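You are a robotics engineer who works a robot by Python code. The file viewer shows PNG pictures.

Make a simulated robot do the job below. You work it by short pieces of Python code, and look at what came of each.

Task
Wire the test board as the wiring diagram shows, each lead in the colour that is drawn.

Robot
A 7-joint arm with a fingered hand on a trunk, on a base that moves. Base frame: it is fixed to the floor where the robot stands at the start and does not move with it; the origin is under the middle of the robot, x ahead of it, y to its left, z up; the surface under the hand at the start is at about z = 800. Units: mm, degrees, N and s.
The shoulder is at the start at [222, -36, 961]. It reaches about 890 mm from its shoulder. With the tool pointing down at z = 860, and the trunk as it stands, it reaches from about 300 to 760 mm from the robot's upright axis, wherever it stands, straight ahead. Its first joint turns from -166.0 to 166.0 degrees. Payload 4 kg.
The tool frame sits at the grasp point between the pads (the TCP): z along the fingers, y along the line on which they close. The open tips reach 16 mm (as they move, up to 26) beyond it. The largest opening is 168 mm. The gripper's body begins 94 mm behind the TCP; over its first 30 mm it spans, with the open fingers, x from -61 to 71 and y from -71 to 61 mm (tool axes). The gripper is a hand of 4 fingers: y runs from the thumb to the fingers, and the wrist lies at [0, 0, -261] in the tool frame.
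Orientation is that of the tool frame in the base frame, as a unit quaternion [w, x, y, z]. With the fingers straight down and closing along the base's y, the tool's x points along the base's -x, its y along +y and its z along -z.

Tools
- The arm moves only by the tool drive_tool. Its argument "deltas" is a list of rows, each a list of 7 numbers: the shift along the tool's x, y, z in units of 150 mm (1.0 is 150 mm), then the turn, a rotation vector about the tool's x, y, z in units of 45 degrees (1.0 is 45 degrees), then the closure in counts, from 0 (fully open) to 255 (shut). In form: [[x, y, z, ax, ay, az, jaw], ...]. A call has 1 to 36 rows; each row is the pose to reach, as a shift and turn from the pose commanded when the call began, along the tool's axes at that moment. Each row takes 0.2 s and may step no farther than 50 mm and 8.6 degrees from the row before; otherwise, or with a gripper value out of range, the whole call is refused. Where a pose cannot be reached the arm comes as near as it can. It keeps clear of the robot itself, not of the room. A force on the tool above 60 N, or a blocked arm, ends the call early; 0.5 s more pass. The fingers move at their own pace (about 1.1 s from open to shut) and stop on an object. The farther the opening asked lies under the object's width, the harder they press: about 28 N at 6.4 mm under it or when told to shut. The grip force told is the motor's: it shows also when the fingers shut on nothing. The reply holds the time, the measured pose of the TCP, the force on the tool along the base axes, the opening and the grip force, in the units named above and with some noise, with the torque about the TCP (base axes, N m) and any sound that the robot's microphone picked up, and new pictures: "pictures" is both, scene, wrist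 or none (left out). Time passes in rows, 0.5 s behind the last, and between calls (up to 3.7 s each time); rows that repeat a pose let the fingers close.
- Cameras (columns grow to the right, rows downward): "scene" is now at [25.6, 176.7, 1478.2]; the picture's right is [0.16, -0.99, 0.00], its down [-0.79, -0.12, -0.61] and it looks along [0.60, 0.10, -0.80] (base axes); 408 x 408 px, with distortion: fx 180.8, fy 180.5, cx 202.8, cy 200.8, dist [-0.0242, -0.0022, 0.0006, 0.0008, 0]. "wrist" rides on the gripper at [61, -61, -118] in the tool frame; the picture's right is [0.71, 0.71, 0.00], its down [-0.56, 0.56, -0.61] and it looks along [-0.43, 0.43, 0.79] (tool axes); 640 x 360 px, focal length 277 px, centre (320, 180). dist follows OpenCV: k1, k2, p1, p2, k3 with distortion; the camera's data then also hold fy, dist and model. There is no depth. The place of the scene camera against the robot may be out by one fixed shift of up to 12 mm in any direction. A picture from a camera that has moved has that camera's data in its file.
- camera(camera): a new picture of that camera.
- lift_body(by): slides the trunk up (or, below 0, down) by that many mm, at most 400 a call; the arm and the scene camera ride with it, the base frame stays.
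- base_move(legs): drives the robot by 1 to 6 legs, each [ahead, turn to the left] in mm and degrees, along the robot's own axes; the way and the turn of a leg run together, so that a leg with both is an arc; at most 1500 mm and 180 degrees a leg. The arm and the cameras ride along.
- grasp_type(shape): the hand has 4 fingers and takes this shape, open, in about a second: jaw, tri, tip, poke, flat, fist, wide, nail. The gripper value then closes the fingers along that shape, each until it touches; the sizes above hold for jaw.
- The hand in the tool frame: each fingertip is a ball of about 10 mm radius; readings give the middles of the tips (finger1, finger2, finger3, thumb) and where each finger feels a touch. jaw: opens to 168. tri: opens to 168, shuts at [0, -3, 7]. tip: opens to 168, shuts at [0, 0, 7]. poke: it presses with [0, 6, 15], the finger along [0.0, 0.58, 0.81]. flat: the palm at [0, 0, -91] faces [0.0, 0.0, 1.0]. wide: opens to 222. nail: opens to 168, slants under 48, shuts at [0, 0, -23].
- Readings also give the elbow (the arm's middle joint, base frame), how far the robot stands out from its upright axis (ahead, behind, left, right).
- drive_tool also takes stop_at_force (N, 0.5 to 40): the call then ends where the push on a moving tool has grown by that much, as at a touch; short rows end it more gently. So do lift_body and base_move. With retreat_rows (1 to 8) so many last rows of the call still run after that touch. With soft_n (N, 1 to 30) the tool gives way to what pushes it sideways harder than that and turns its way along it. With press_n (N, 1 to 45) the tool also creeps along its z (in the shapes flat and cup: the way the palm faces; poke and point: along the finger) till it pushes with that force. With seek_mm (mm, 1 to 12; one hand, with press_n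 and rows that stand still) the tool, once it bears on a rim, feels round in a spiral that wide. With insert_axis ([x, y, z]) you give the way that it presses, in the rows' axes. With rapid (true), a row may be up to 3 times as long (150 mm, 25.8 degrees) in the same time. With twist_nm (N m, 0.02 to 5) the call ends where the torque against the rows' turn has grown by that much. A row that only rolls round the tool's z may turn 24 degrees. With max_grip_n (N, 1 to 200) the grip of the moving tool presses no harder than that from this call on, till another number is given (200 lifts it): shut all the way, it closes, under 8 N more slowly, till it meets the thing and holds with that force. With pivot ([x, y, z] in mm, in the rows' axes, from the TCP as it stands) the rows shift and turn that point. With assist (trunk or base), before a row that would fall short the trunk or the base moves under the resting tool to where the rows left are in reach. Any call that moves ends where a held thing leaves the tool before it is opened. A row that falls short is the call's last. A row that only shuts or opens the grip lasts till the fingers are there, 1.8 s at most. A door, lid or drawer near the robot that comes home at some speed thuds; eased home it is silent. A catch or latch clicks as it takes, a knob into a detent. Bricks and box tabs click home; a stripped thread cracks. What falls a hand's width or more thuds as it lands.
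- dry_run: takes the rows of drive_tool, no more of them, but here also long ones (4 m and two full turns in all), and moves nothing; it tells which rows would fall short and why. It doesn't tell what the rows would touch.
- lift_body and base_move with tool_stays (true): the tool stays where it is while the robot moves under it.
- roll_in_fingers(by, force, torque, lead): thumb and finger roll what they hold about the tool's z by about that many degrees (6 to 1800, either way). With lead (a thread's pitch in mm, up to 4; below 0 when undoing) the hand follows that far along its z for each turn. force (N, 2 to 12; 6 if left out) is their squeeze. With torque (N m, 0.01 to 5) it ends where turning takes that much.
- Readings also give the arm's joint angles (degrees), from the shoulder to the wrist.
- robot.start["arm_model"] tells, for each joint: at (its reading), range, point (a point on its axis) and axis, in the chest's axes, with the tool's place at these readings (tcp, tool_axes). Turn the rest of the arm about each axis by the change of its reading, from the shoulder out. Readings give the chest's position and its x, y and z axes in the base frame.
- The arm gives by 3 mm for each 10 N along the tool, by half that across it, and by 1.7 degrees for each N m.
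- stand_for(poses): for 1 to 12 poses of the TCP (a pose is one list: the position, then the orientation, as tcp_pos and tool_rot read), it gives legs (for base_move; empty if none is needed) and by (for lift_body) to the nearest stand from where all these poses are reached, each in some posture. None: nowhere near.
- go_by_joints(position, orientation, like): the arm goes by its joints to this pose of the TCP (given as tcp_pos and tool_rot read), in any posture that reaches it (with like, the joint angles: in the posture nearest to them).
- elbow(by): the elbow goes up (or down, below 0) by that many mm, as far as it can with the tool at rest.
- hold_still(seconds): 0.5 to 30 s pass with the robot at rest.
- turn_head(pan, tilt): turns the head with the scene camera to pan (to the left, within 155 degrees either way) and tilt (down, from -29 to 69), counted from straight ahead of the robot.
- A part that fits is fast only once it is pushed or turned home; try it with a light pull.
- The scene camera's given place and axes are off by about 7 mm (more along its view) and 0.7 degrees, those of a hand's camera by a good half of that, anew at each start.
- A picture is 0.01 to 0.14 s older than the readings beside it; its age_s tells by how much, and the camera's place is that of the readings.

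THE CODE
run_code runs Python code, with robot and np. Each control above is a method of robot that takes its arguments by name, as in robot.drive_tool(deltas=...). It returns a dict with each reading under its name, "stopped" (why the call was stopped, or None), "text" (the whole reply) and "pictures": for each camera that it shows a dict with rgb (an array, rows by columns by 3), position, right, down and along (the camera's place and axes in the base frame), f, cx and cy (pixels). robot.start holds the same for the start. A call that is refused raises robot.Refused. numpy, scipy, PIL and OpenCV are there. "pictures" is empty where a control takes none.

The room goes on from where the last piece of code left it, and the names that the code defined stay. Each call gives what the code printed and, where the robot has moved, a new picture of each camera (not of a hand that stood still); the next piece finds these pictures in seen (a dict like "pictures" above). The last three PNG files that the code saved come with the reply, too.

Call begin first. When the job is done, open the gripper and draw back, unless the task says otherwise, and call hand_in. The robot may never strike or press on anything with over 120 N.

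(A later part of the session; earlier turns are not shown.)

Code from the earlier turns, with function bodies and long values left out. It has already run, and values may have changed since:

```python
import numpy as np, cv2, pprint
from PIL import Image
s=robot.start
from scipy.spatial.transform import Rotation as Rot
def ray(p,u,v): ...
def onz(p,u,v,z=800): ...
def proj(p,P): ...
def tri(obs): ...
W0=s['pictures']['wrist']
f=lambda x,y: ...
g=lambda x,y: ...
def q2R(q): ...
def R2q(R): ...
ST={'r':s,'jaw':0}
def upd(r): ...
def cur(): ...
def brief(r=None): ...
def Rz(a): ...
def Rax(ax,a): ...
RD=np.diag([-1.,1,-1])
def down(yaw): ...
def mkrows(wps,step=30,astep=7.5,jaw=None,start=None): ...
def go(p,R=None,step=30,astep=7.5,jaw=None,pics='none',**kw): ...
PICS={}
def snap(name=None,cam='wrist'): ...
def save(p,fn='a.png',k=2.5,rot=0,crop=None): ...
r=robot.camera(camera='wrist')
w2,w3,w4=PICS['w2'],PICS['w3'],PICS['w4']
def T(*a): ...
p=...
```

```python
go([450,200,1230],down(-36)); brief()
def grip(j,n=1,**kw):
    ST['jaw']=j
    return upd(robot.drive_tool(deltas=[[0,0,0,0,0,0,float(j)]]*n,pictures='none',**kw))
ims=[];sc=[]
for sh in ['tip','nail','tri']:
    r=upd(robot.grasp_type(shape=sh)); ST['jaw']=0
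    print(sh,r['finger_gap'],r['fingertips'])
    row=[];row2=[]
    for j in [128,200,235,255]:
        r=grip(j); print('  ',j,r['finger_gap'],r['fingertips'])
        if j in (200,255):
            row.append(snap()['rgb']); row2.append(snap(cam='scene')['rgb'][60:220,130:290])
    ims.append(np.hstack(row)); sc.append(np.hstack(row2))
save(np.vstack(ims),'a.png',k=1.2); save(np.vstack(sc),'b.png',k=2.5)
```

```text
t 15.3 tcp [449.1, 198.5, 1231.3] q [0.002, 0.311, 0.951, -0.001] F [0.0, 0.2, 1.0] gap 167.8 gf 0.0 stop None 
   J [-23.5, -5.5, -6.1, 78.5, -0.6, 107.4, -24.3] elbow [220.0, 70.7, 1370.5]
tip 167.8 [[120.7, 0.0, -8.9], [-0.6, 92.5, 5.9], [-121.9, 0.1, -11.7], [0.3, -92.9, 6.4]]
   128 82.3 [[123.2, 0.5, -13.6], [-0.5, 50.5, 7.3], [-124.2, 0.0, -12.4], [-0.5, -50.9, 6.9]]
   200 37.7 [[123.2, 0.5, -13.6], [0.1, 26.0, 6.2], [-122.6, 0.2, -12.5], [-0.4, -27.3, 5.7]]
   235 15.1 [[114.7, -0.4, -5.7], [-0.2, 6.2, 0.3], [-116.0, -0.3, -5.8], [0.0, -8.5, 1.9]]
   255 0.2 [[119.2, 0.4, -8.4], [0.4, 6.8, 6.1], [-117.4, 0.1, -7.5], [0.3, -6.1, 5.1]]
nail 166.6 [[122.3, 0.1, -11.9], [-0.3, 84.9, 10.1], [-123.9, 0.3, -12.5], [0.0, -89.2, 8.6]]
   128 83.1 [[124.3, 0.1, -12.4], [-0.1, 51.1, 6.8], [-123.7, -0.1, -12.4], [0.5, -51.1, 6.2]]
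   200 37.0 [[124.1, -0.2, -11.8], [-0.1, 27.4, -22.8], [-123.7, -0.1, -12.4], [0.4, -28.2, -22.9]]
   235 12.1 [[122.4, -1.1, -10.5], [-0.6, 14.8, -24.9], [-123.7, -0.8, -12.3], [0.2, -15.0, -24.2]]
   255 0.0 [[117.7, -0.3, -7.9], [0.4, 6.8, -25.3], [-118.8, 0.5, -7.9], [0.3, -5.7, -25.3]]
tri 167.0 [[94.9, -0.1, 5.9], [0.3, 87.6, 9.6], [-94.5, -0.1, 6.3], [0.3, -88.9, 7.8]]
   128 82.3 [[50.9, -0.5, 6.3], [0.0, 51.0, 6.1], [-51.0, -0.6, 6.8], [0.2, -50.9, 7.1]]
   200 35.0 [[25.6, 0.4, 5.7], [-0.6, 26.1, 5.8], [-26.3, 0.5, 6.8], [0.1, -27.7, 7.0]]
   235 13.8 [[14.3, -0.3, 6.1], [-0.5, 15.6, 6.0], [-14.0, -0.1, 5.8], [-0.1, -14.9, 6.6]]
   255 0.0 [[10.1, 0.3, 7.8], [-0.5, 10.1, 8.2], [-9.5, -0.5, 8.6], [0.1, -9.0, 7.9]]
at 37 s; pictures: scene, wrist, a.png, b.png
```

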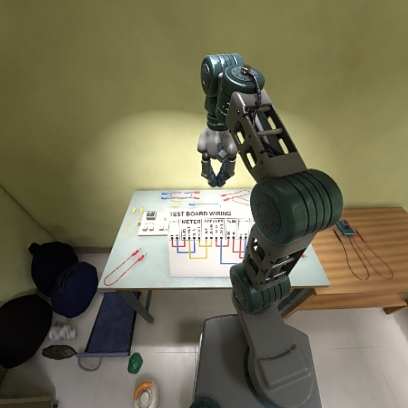

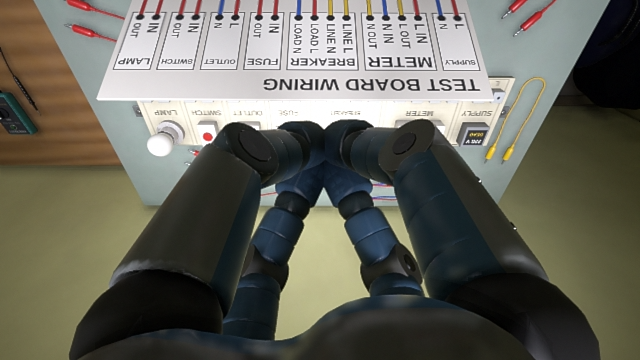

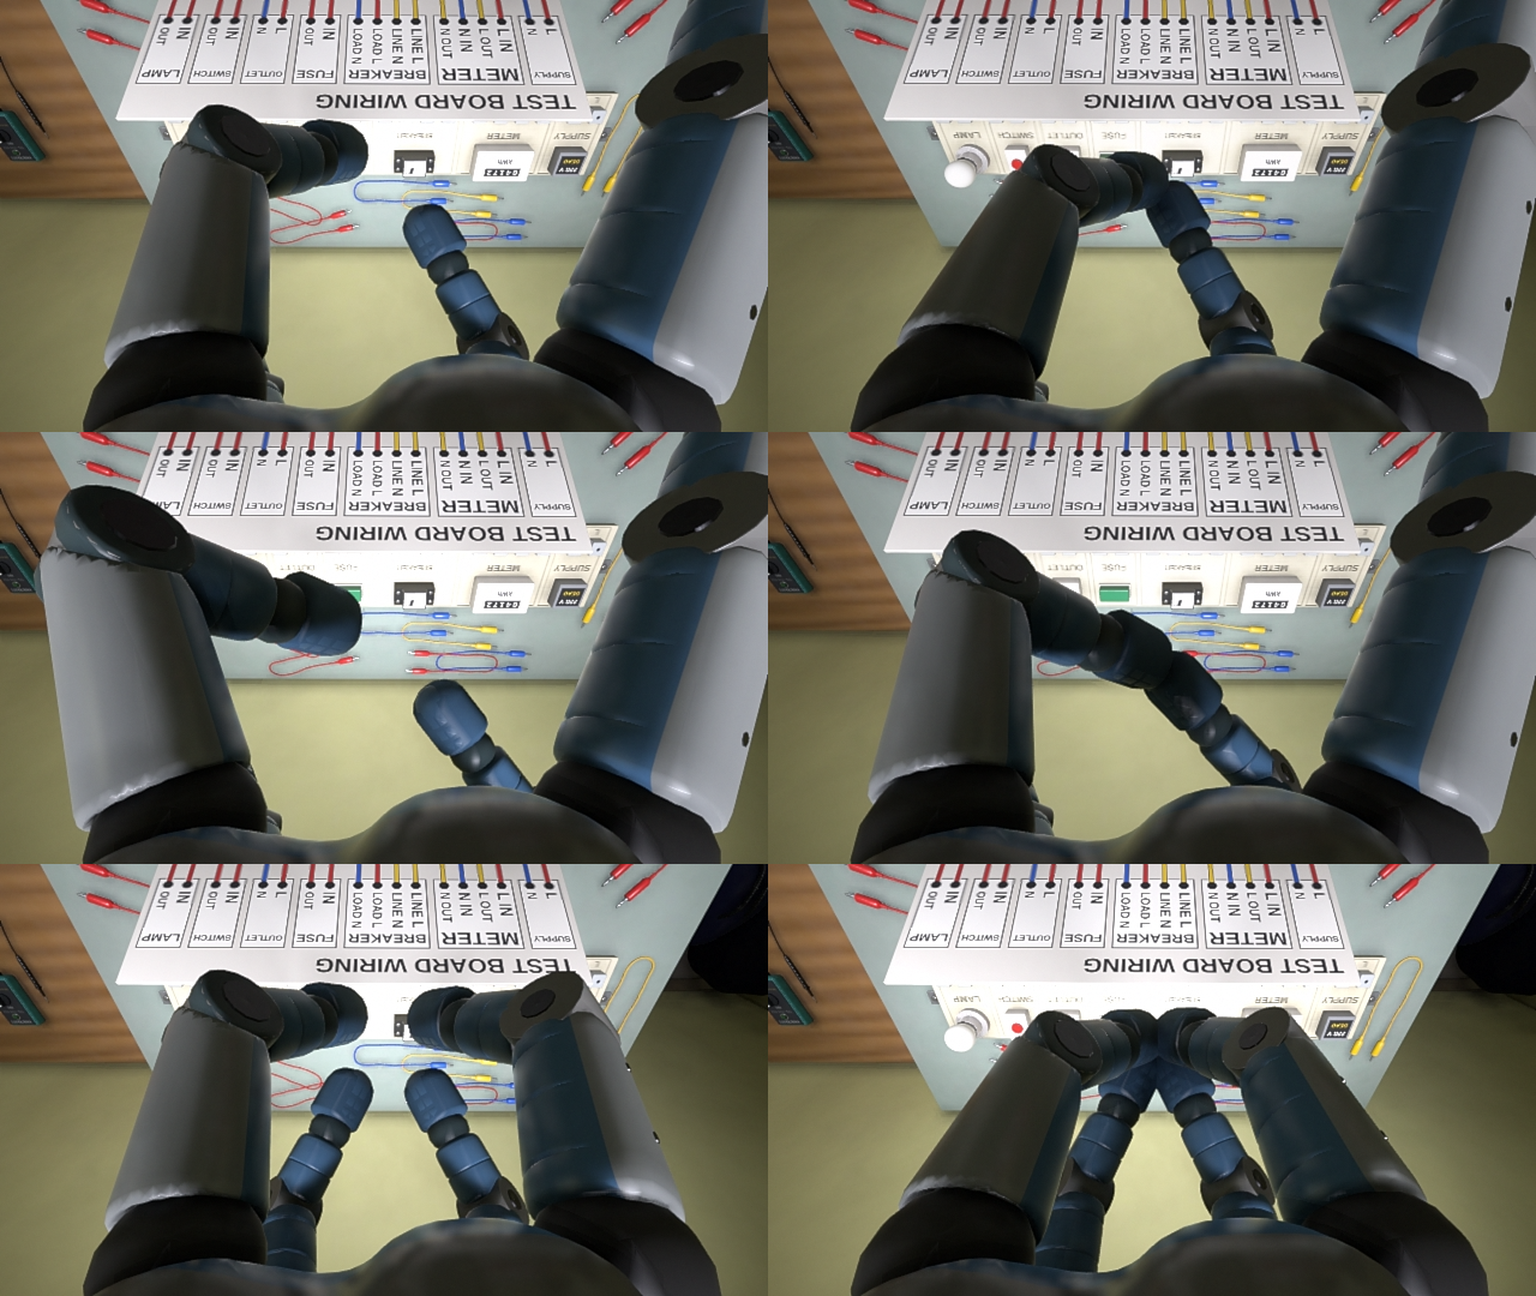

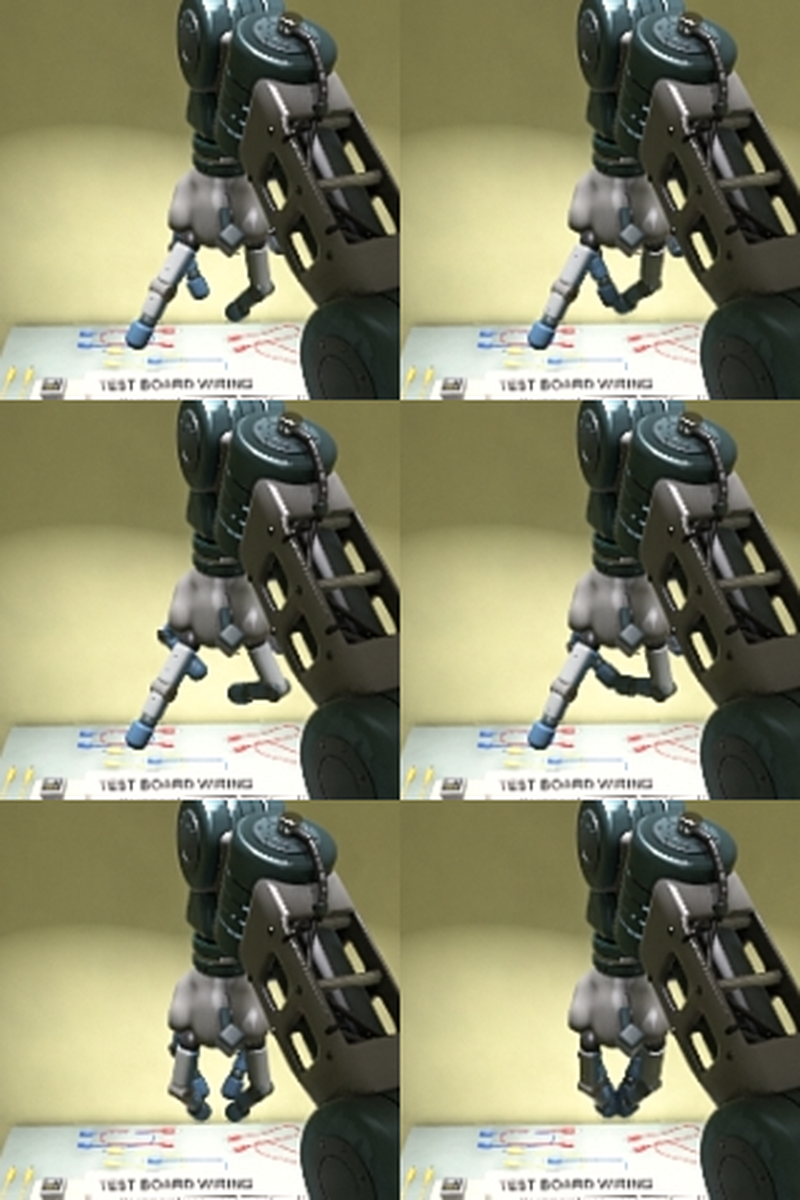

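```python
ims=[]
for sh in ['wide','flat','fist','poke']:
    r=upd(robot.grasp_type(shape=sh)); ST['jaw']=0
    print(sh,r['finger_gap'],r['fingertips'])
    ims.append(snap()['rgb'])
save(np.vstack([np.hstack(ims[:2]),np.hstack(ims[2:])]),'a.png',k=1.2)
r=upd(robot.grasp_type(shape='wide')); print(r['text'])
```

```text
wide 221.1 [[116.3, -0.1, -7.0], [-0.2, 115.9, -6.5], [-116.4, 0.3, -6.6], [0.0, -116.3, -6.4]]
flat 0.0 [[33.0, 0.1, 17.6], [0.4, 34.0, 18.2], [-33.0, -0.5, 18.2], [0.3, 22.2, -3.2]]
fist 0.0 [[5.9, -0.2, 7.5], [0.0, 16.8, 11.7], [-6.5, 0.3, 7.7], [-0.1, 11.7, -5.3]]
poke 0.0 [[20.2, -0.4, -22.3], [-0.2, 19.1, -23.2], [-21.0, -0.2, -24.2], [0.4, 2.6, 5.8]]
time_s: 41.8
tcp_pos: [449.0, 198.6, 1231.2]
tool_rot: [0.001, 0.311, 0.951, -0.001]
force: [0.4, -0.5, 0.1]
wrist_torque: [0.01, 0.01, -0.02]
finger_gap: 217.3
grip_force: 0.1
shape: wide
fingertips: [[115.2, 0.4, -6.9], [0.5, 114.7, -6.6], [-114.9, -0.3, -7.1], [0.2, -116.9, -7.9]]
joint angles: [-23.5, -5.6, -6.0, 78.4, -0.3, 107.5, -24.6]
elbow: [220.3, 69.3, 1371.9]
trunk travel left (down, up): [-590.0, 0.0]
robot x, y, heading: [-1.2, -2.4, -0.1]
stands out: [558.0, 255.0, 307.0, 267.0]
chest position: [0.3, -1.2, 1105.7]
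chest axes: [[1.0, 0.0, 0.0], [0.0, 1.0, -0.0001], [0.0, 0.0001, 1.0]]
head pan, tilt: [8.9, 45.0]
at 42 s; pictures: scene, wrist, a.png
```

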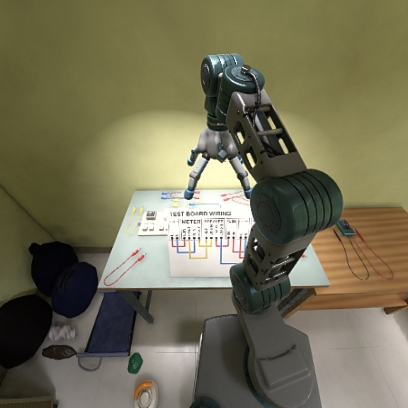

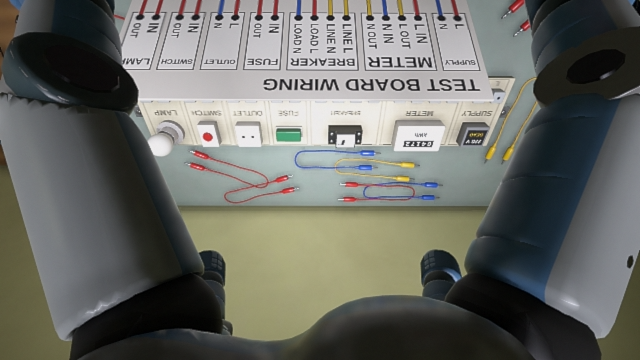

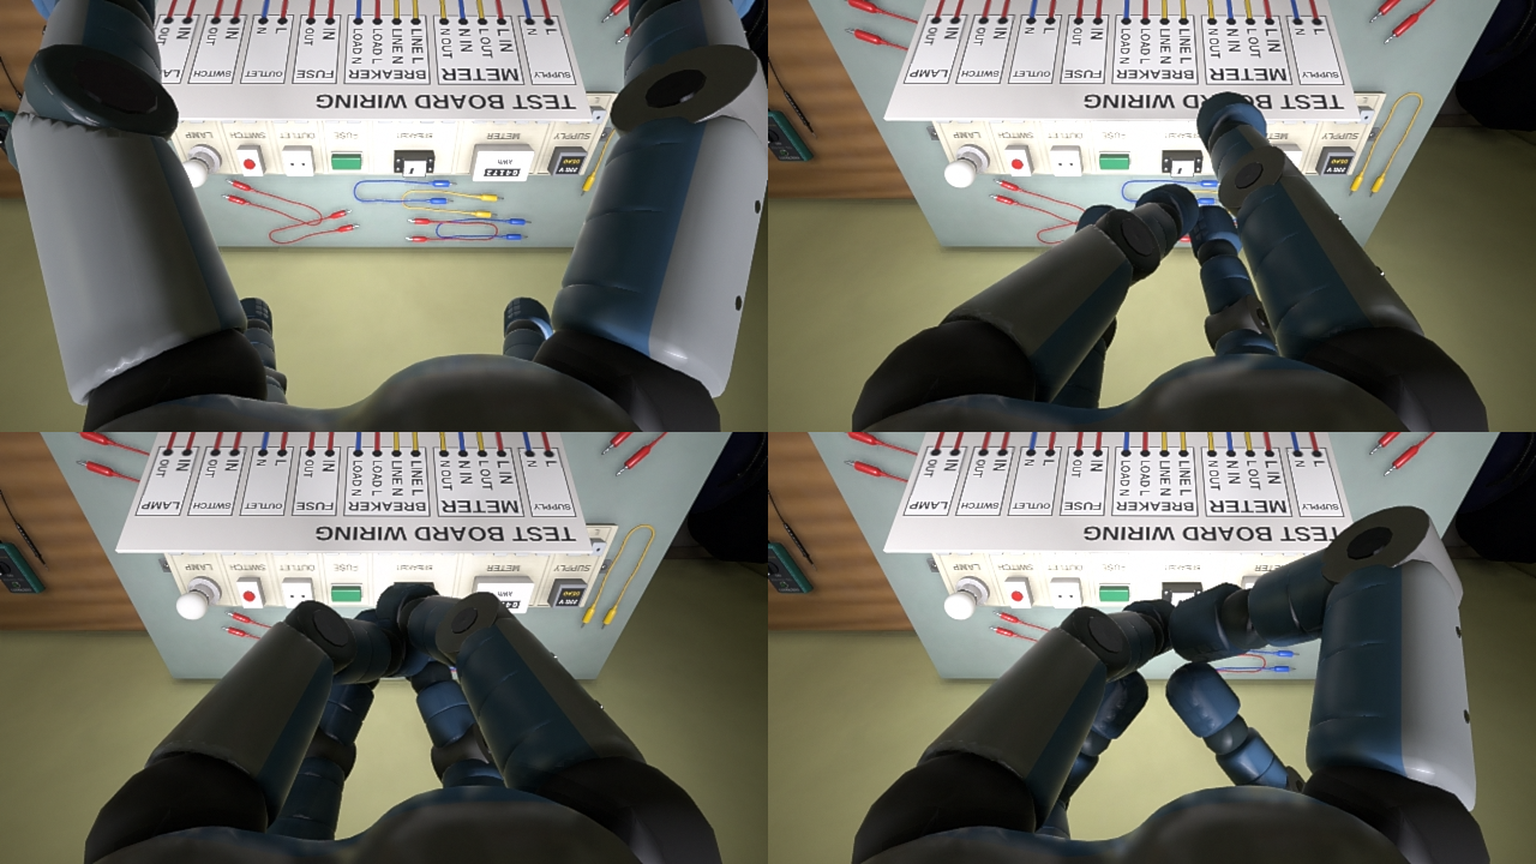

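```python
AM=s['arm_model']; AT=np.array(AM['at']); PT=np.array(AM['point']); AX=np.array(AM['axis']); RNG=np.array(AM['range'])
def fk(q,chest=None):
    r=ST['r']
    if chest is None: cp=np.array(r['chest position']); cR=np.array(r['chest axes']).T
    else: cp,cR=chest
    R=np.eye(3); t=np.zeros(3); pts=[]
    for i in range(7):
        pts.append(R@PT[i]+t)
        Ri=Rax(AX[i],q[i]-AT[i]) if abs(q[i]-AT[i])>1e-9 else np.eye(3)
        t=R@(PT[i]-Ri@PT[i])+t; R=R@Ri
    tcp=R@np.array(AM['tcp'])+t; Rt=R@np.array(AM['tool_axes']).T
    return np.array([cR@p+cp for p in pts]), cR@tcp+cp, cR@Rt
pts,tcp,Rt=fk(ST['r']['joint angles']); print(pts,tcp,R2q(Rt))
TH=9.4
RT=Rz(TH)
def uv(P): return np.array(P,float)@RT
def xy(U): return np.array(U,float)@RT.T
go([600,200,1210],down(-36)); p=snap('w5'); save(p,'a.png',rot=180)
go([600,200,1210],down(-126)); brief(); p=snap('w6'); save(p,'b.png',rot=180)
go([600,200,1210],down(-216)); brief(); p=snap('w7'); save(p,'c.png',rot=180)
```

```text
[[  60.3   -1.3  946. ]
 [ 212.5   64.9 1026. ]
 [ 212.5   64.9 1105.8]
 [ 219.8   68.9 1370.4]
 [ 386.5  161.8 1468.6]
 [ 448.6  196.8 1491.2]
 [ 448.8  196.8 1421.2]] [ 449.2  196.6 1230.4] [0.0011477369424099143, 0.3091356403334973, 0.9510172627458203, 6.734208854071552e-05]
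t 45.3 tcp [596.5, 198.8, 1209.0] q [0.0, 0.647, 0.762, 0.001] F [-0.5, -0.1, 0.1] gap 221.5 gf 0.1 stop None 
   J [-17.2, -4.5, 30.1, 34.6, 0.1, 115.3, 12.4] elbow [369.8, 110.0, 1315.9]
t 48.5 tcp [596.7, 197.7, 1210.1] q [0.001, 0.998, 0.058, 0.002] F [0.1, -0.5, 0.0] gap 221.5 gf 0.0 stop None 
   J [-17.2, -4.5, 29.8, 34.9, -0.5, 115.0, 105.5] elbow [369.6, 107.8, 1316.9]
at 48 s; pictures: scene, wrist, a.png, b.png, c.png
```

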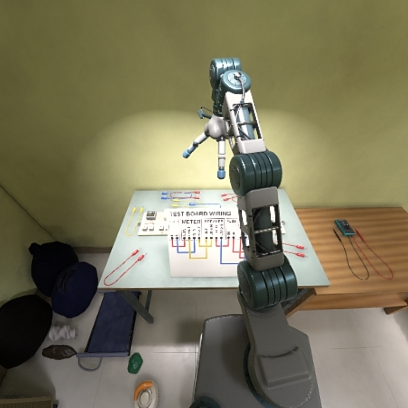

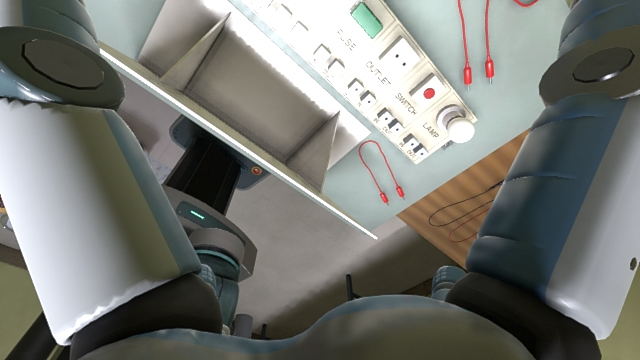

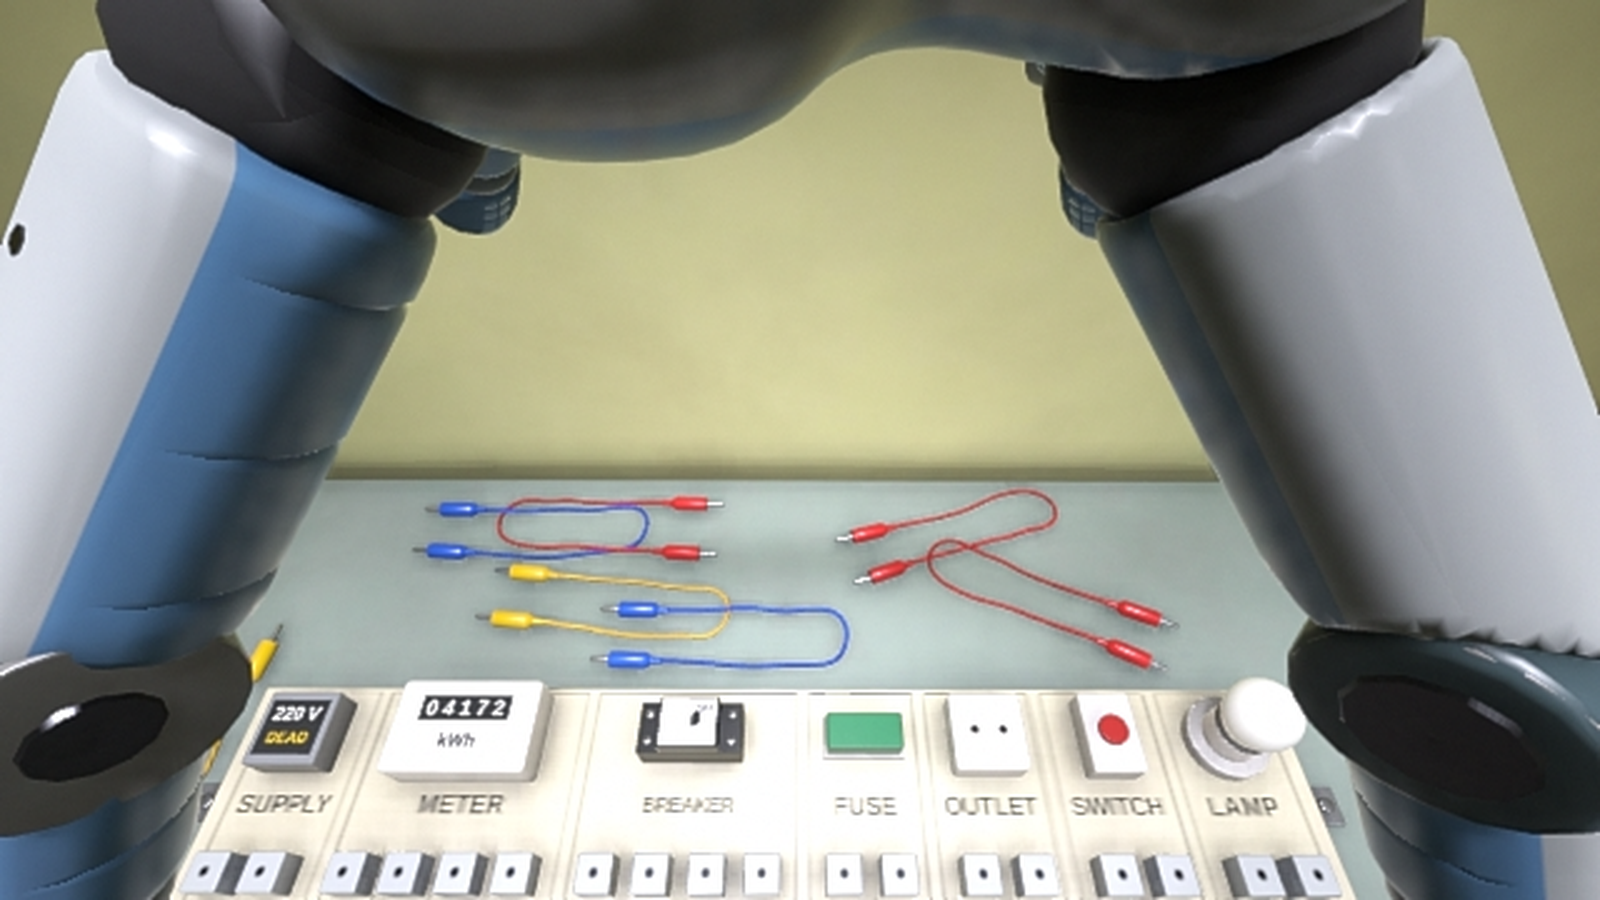

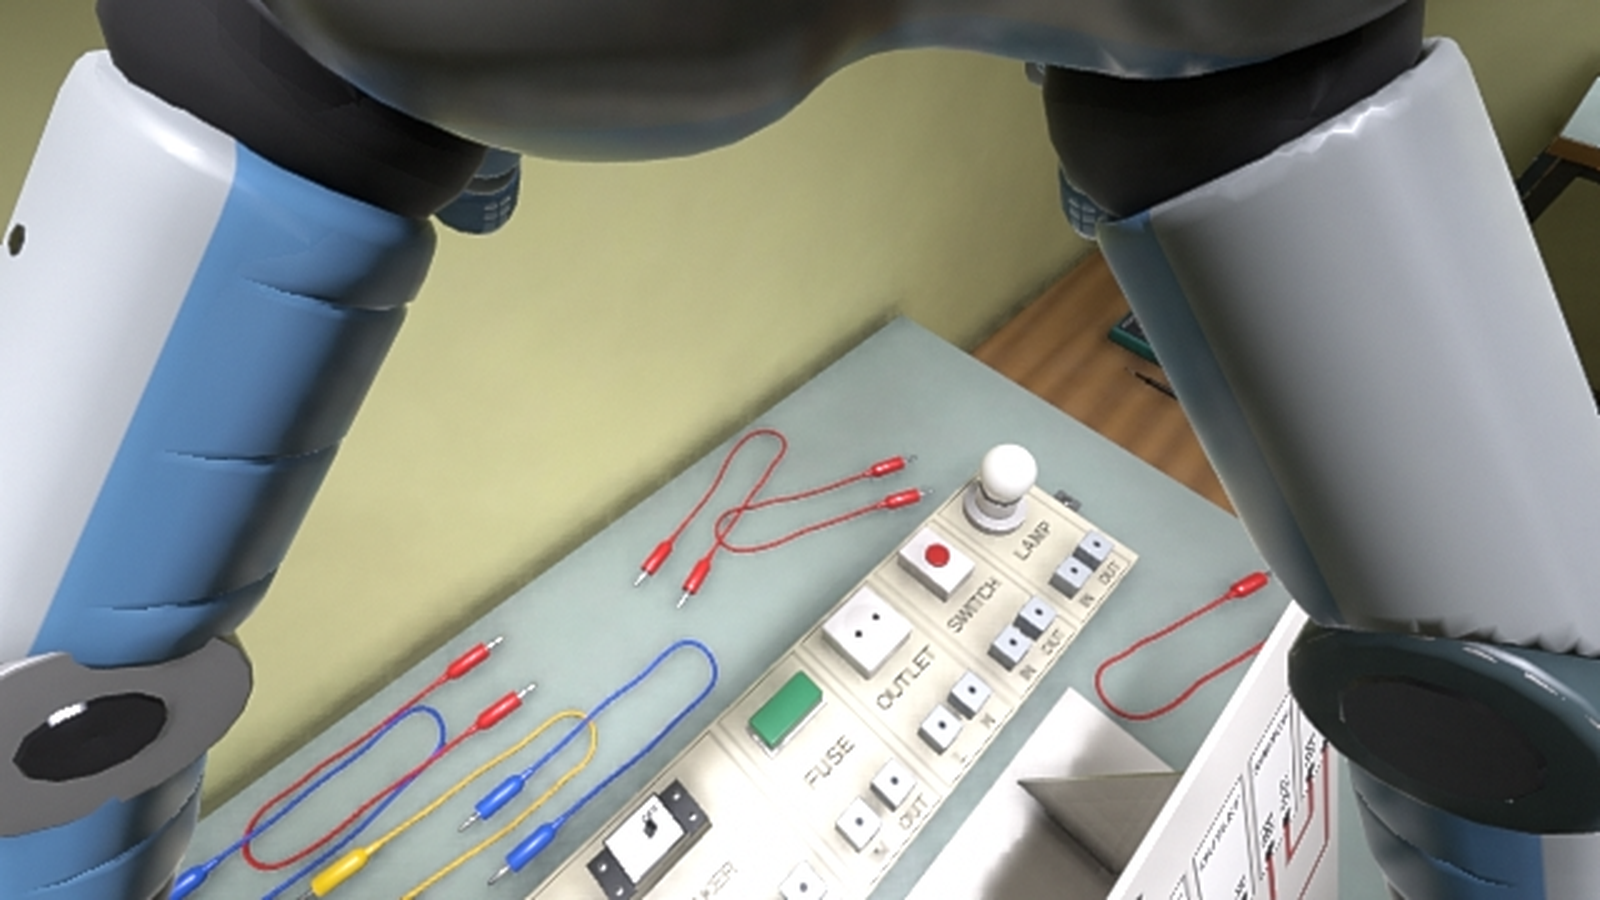

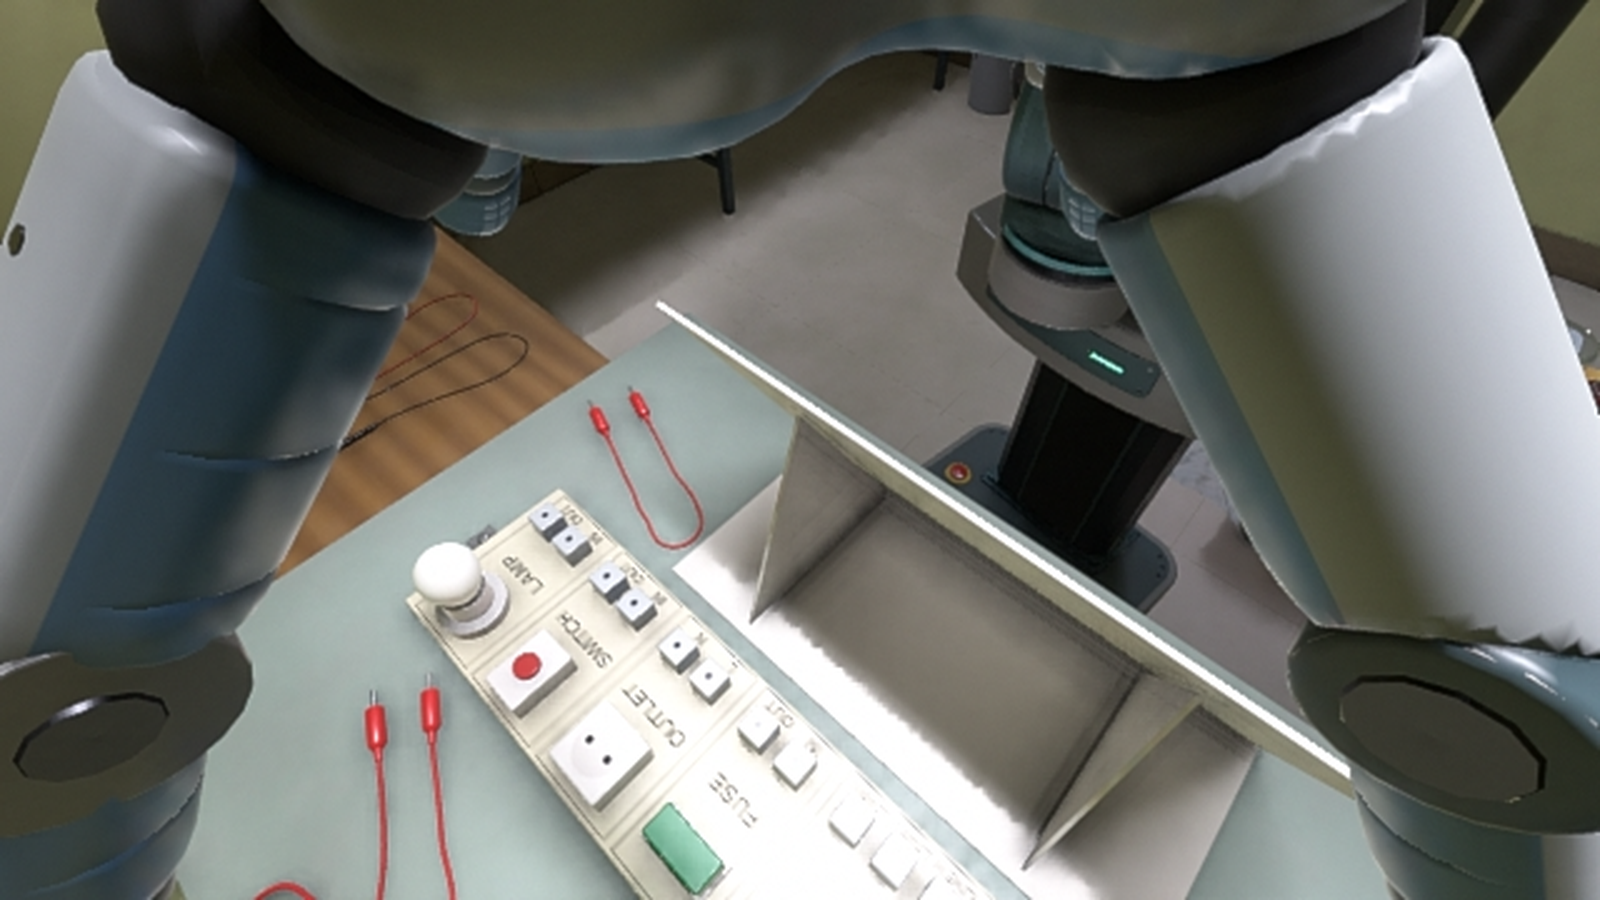

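```python
def ortho(p,z,ur,vr,sc=1.5,grid=50,lab=True):
    H=int((ur[1]-ur[0])*sc); W=int((vr[1]-vr[0])*sc)
    U,V=np.meshgrid(ur[1]-(np.arange(H)+.5)/sc, vr[1]-(np.arange(W)+.5)/sc, indexing='ij')
    P=xy(np.stack([U.ravel(),V.ravel(),np.full(U.size,z)],1))
    q=proj(p,P).astype(np.float32); behind=((P-p['position'])@p['along'])<10; q[behind]=-1
    im=cv2.remap(p['rgb'],q[:,0].reshape(H,W)-0.5,q[:,1].reshape(H,W)-0.5,cv2.INTER_CUBIC)
    if grid:
        ov=im.copy()
        for u in range(int(np.ceil(ur[0]/grid))*grid,int(ur[1])+1,grid):
            y=int((ur[1]-u)*sc); cv2.line(ov,(0,y),(W,y),(0,120,0),1); cv2.putText(im,str(u),(2,y-2),0,0.45,(255,0,255),1);cv2.putText(ov,str(u),(2,y-2),0,0.45,(255,0,255),1)
        for v in range(int(np.ceil(vr[0]/grid))*grid,int(vr[1])+1,grid):
            x=int((vr[1]-v)*sc); cv2.line(ov,(x,0),(x,H),(0,120,0),1); cv2.putText(im,str(v),(x+2,12),0,0.45,(255,0,255),1);cv2.putText(ov,str(v),(x+2,12),0,0.45,(255,0,255),1)
        im=cv2.addWeighted(im,0.7,ov,0.3,0)
    return im
def sv(im,fn='a.png'): Image.fromarray(im).save(fn)
sv(ortho(PICS['w5'],803,(500,980),(-400,650),1.5),'a.png')
sv(ortho(PICS['w7'],803,(280,800),(-400,450),1.6),'b.png')
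r=robot.turn_head(pan=25,tilt=69); PICS['sfloor']=r['pictures']['scene']; upd(r)
sv(ortho(PICS['sfloor'],10,(-400,1000),(-500,1200),0.8,100),'c.png')
```

```text
at 50 s; pictures: scene, wrist, a.png, b.png, c.png
```

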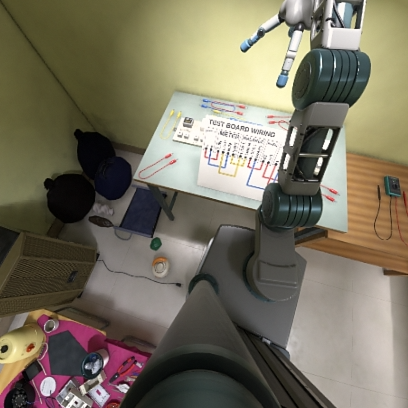

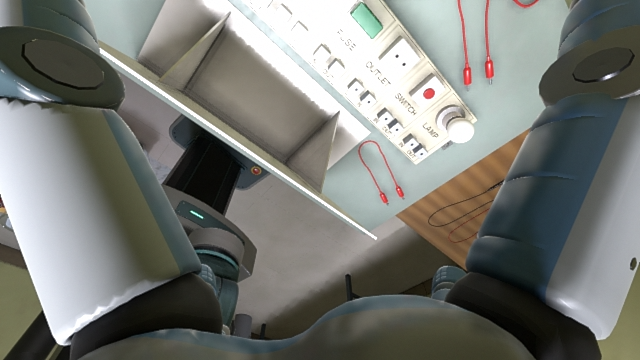

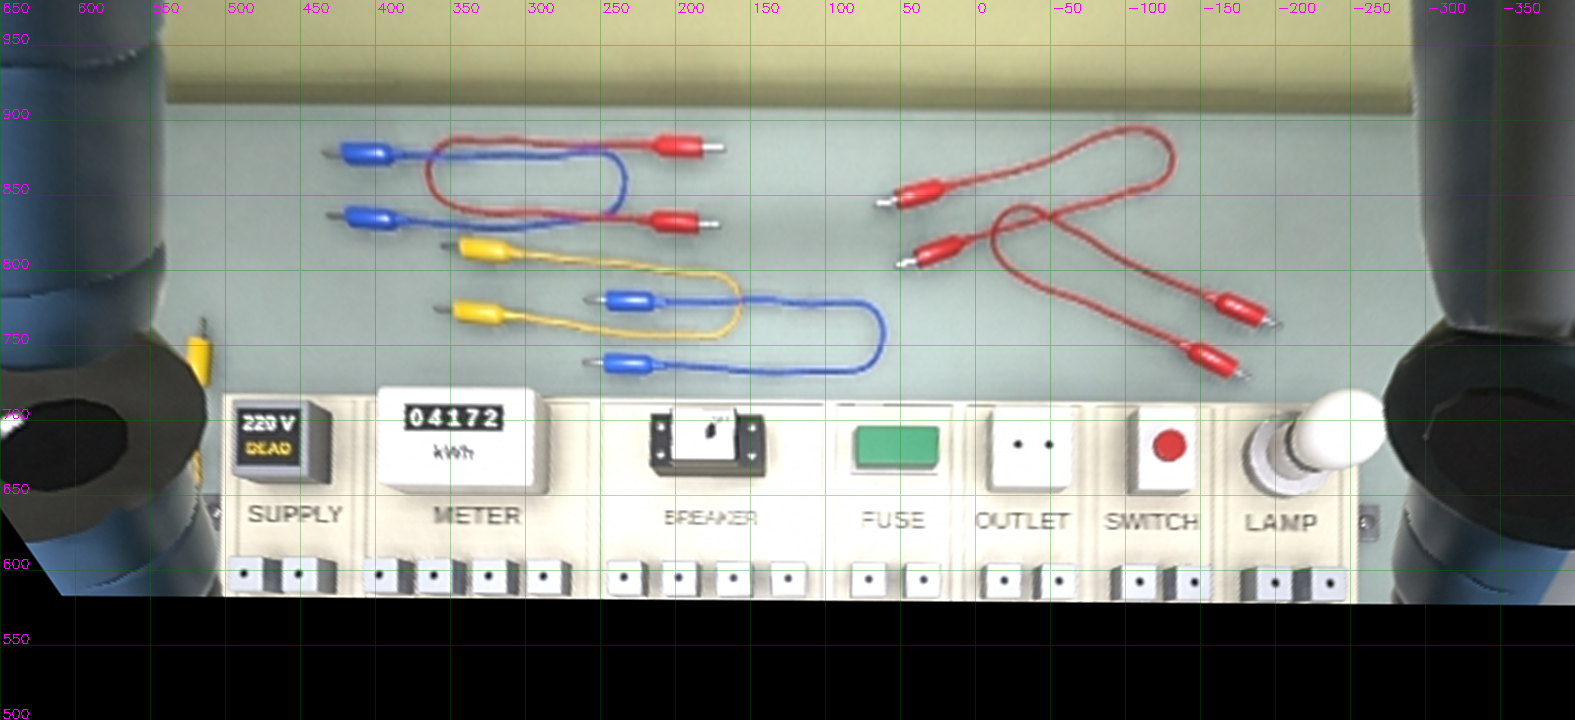

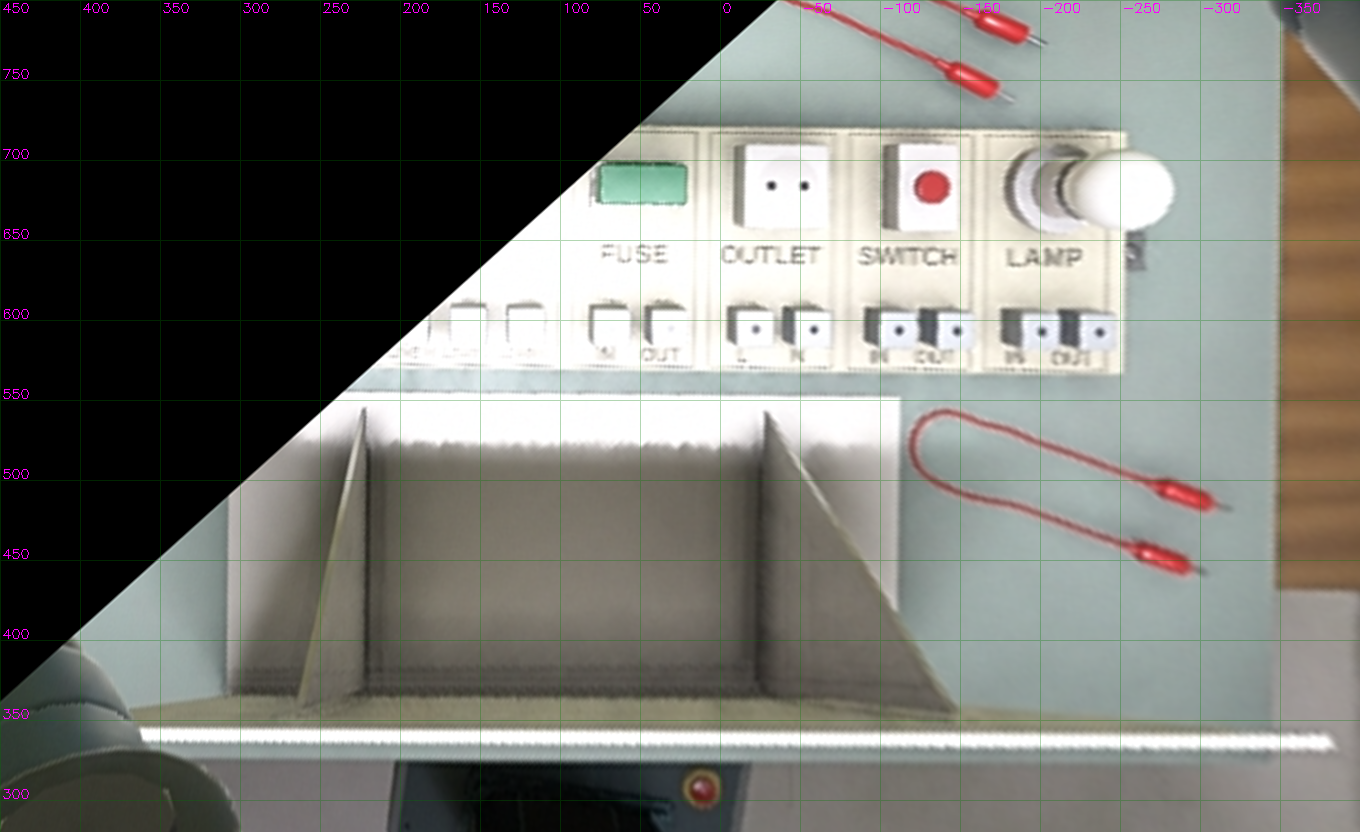

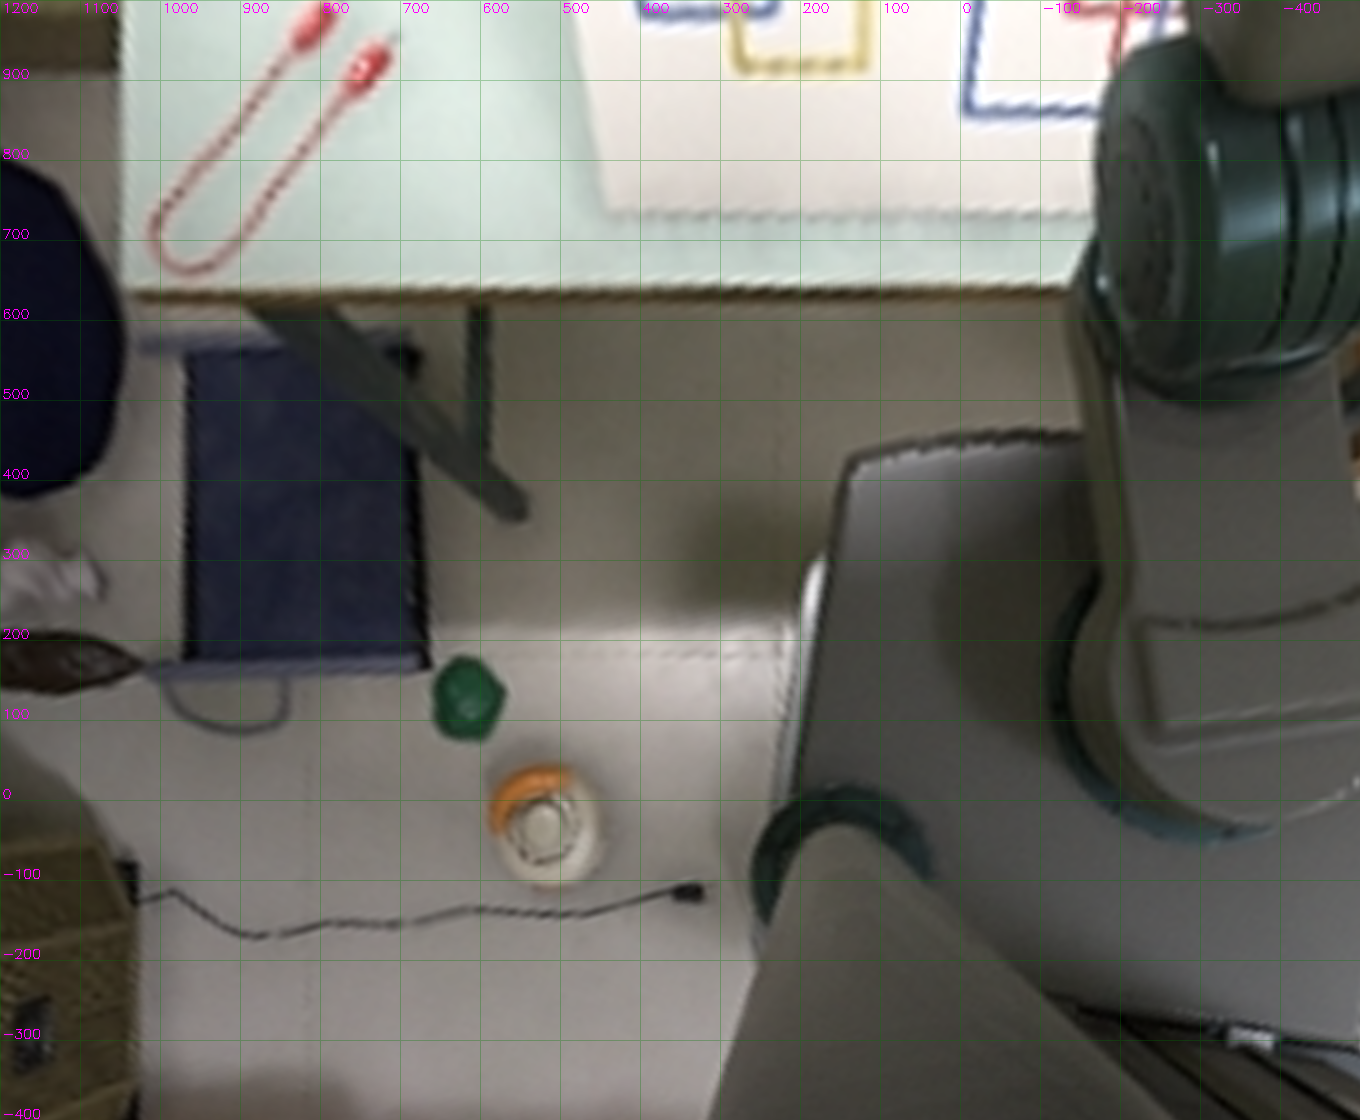

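```python
print(ST['r']['text'])
r=go([500,150,1200],down(-216)); print(r['text']); p=snap('w8'); save(p,'a.png',rot=180)
r=go([480,330,1200],down(-195)); brief(); p=snap('w9'); save(p,'b.png',rot=180)
p=snap('s2','scene'); save(p,'c.png',k=3)
```

```text
time_s: 49.7
tcp_pos: [596.6, 197.9, 1210.1]
tool_rot: [0.001, 0.998, 0.058, 0.002]
force: [-0.2, -0.2, -0.7]
wrist_torque: [-0.04, 0.01, 0.01]
finger_gap: 221.5
grip_force: 0.0
shape: wide
fingertips: [[121.9, -0.3, -11.0], [-0.1, 122.0, -10.8], [-120.6, 0.2, -10.0], [0.2, -122.2, -11.8]]
joint angles: [-17.1, -4.5, 29.8, 34.9, -0.4, 115.0, 105.4]
elbow: [369.6, 107.8, 1316.9]
trunk travel left (down, up): [-590.0, 0.0]
robot x, y, heading: [-1.2, -2.4, -0.1]
stands out: [732.0, 255.0, 334.0, 267.0]
chest position: [0.2, -0.9, 1105.6]
chest axes: [[1.0, 0.0, 0.0], [0.0, 1.0, -0.0001], [0.0, 0.0001, 1.0]]
head pan, tilt: [25.0, 68.7]
time_s: 51.3
tcp_pos: [499.9, 149.3, 1198.9]
tool_rot: [-0.002, 0.951, -0.31, 0.001]
force: [-0.2, -0.1, 0.0]
wrist_torque: [0.04, -0.07, -0.02]
finger_gap: 221.5
grip_force: 0.2
shape: wide
fingertips: [[121.9, -0.3, -11.0], [-0.1, 122.0, -10.8], [-120.6, 0.2, -10.0], [0.2, -122.2, -11.8]]
joint angles: [-18.9, 0.0, -2.6, 81.7, 0.6, 100.8, 144.4]
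elbow: [239.9, 61.7, 1368.9]
joints allow a turn about the tool's z of: [30.0, -330.0]
trunk travel left (down, up): [-590.0, 0.0]
robot x, y, heading: [-1.2, -2.4, -0.1]
stands out: [615.0, 255.0, 267.0, 267.0]
chest position: [-0.0, -1.1, 1106.2]
chest axes: [[1.0, 0.0, 0.0001], [0.0, 1.0, 0.0001], [-0.0001, -0.0001, 1.0]]
head pan, tilt: [25.0, 68.7]
t 53.2 tcp [482.9, 333.4, 1200.5] q [-0.001, 0.991, -0.131, -0.003] F [-0.6, 0.4, 0.1] gap 221.5 gf 0.0 stop None 
   J [-33.9, -6.4, 15.8, 58.4, 1.3, 106.0, 144.1] elbow [279.7, 160.3, 1350.8]
at 53 s; pictures: scene, wrist, a.png, b.png, c.png
```

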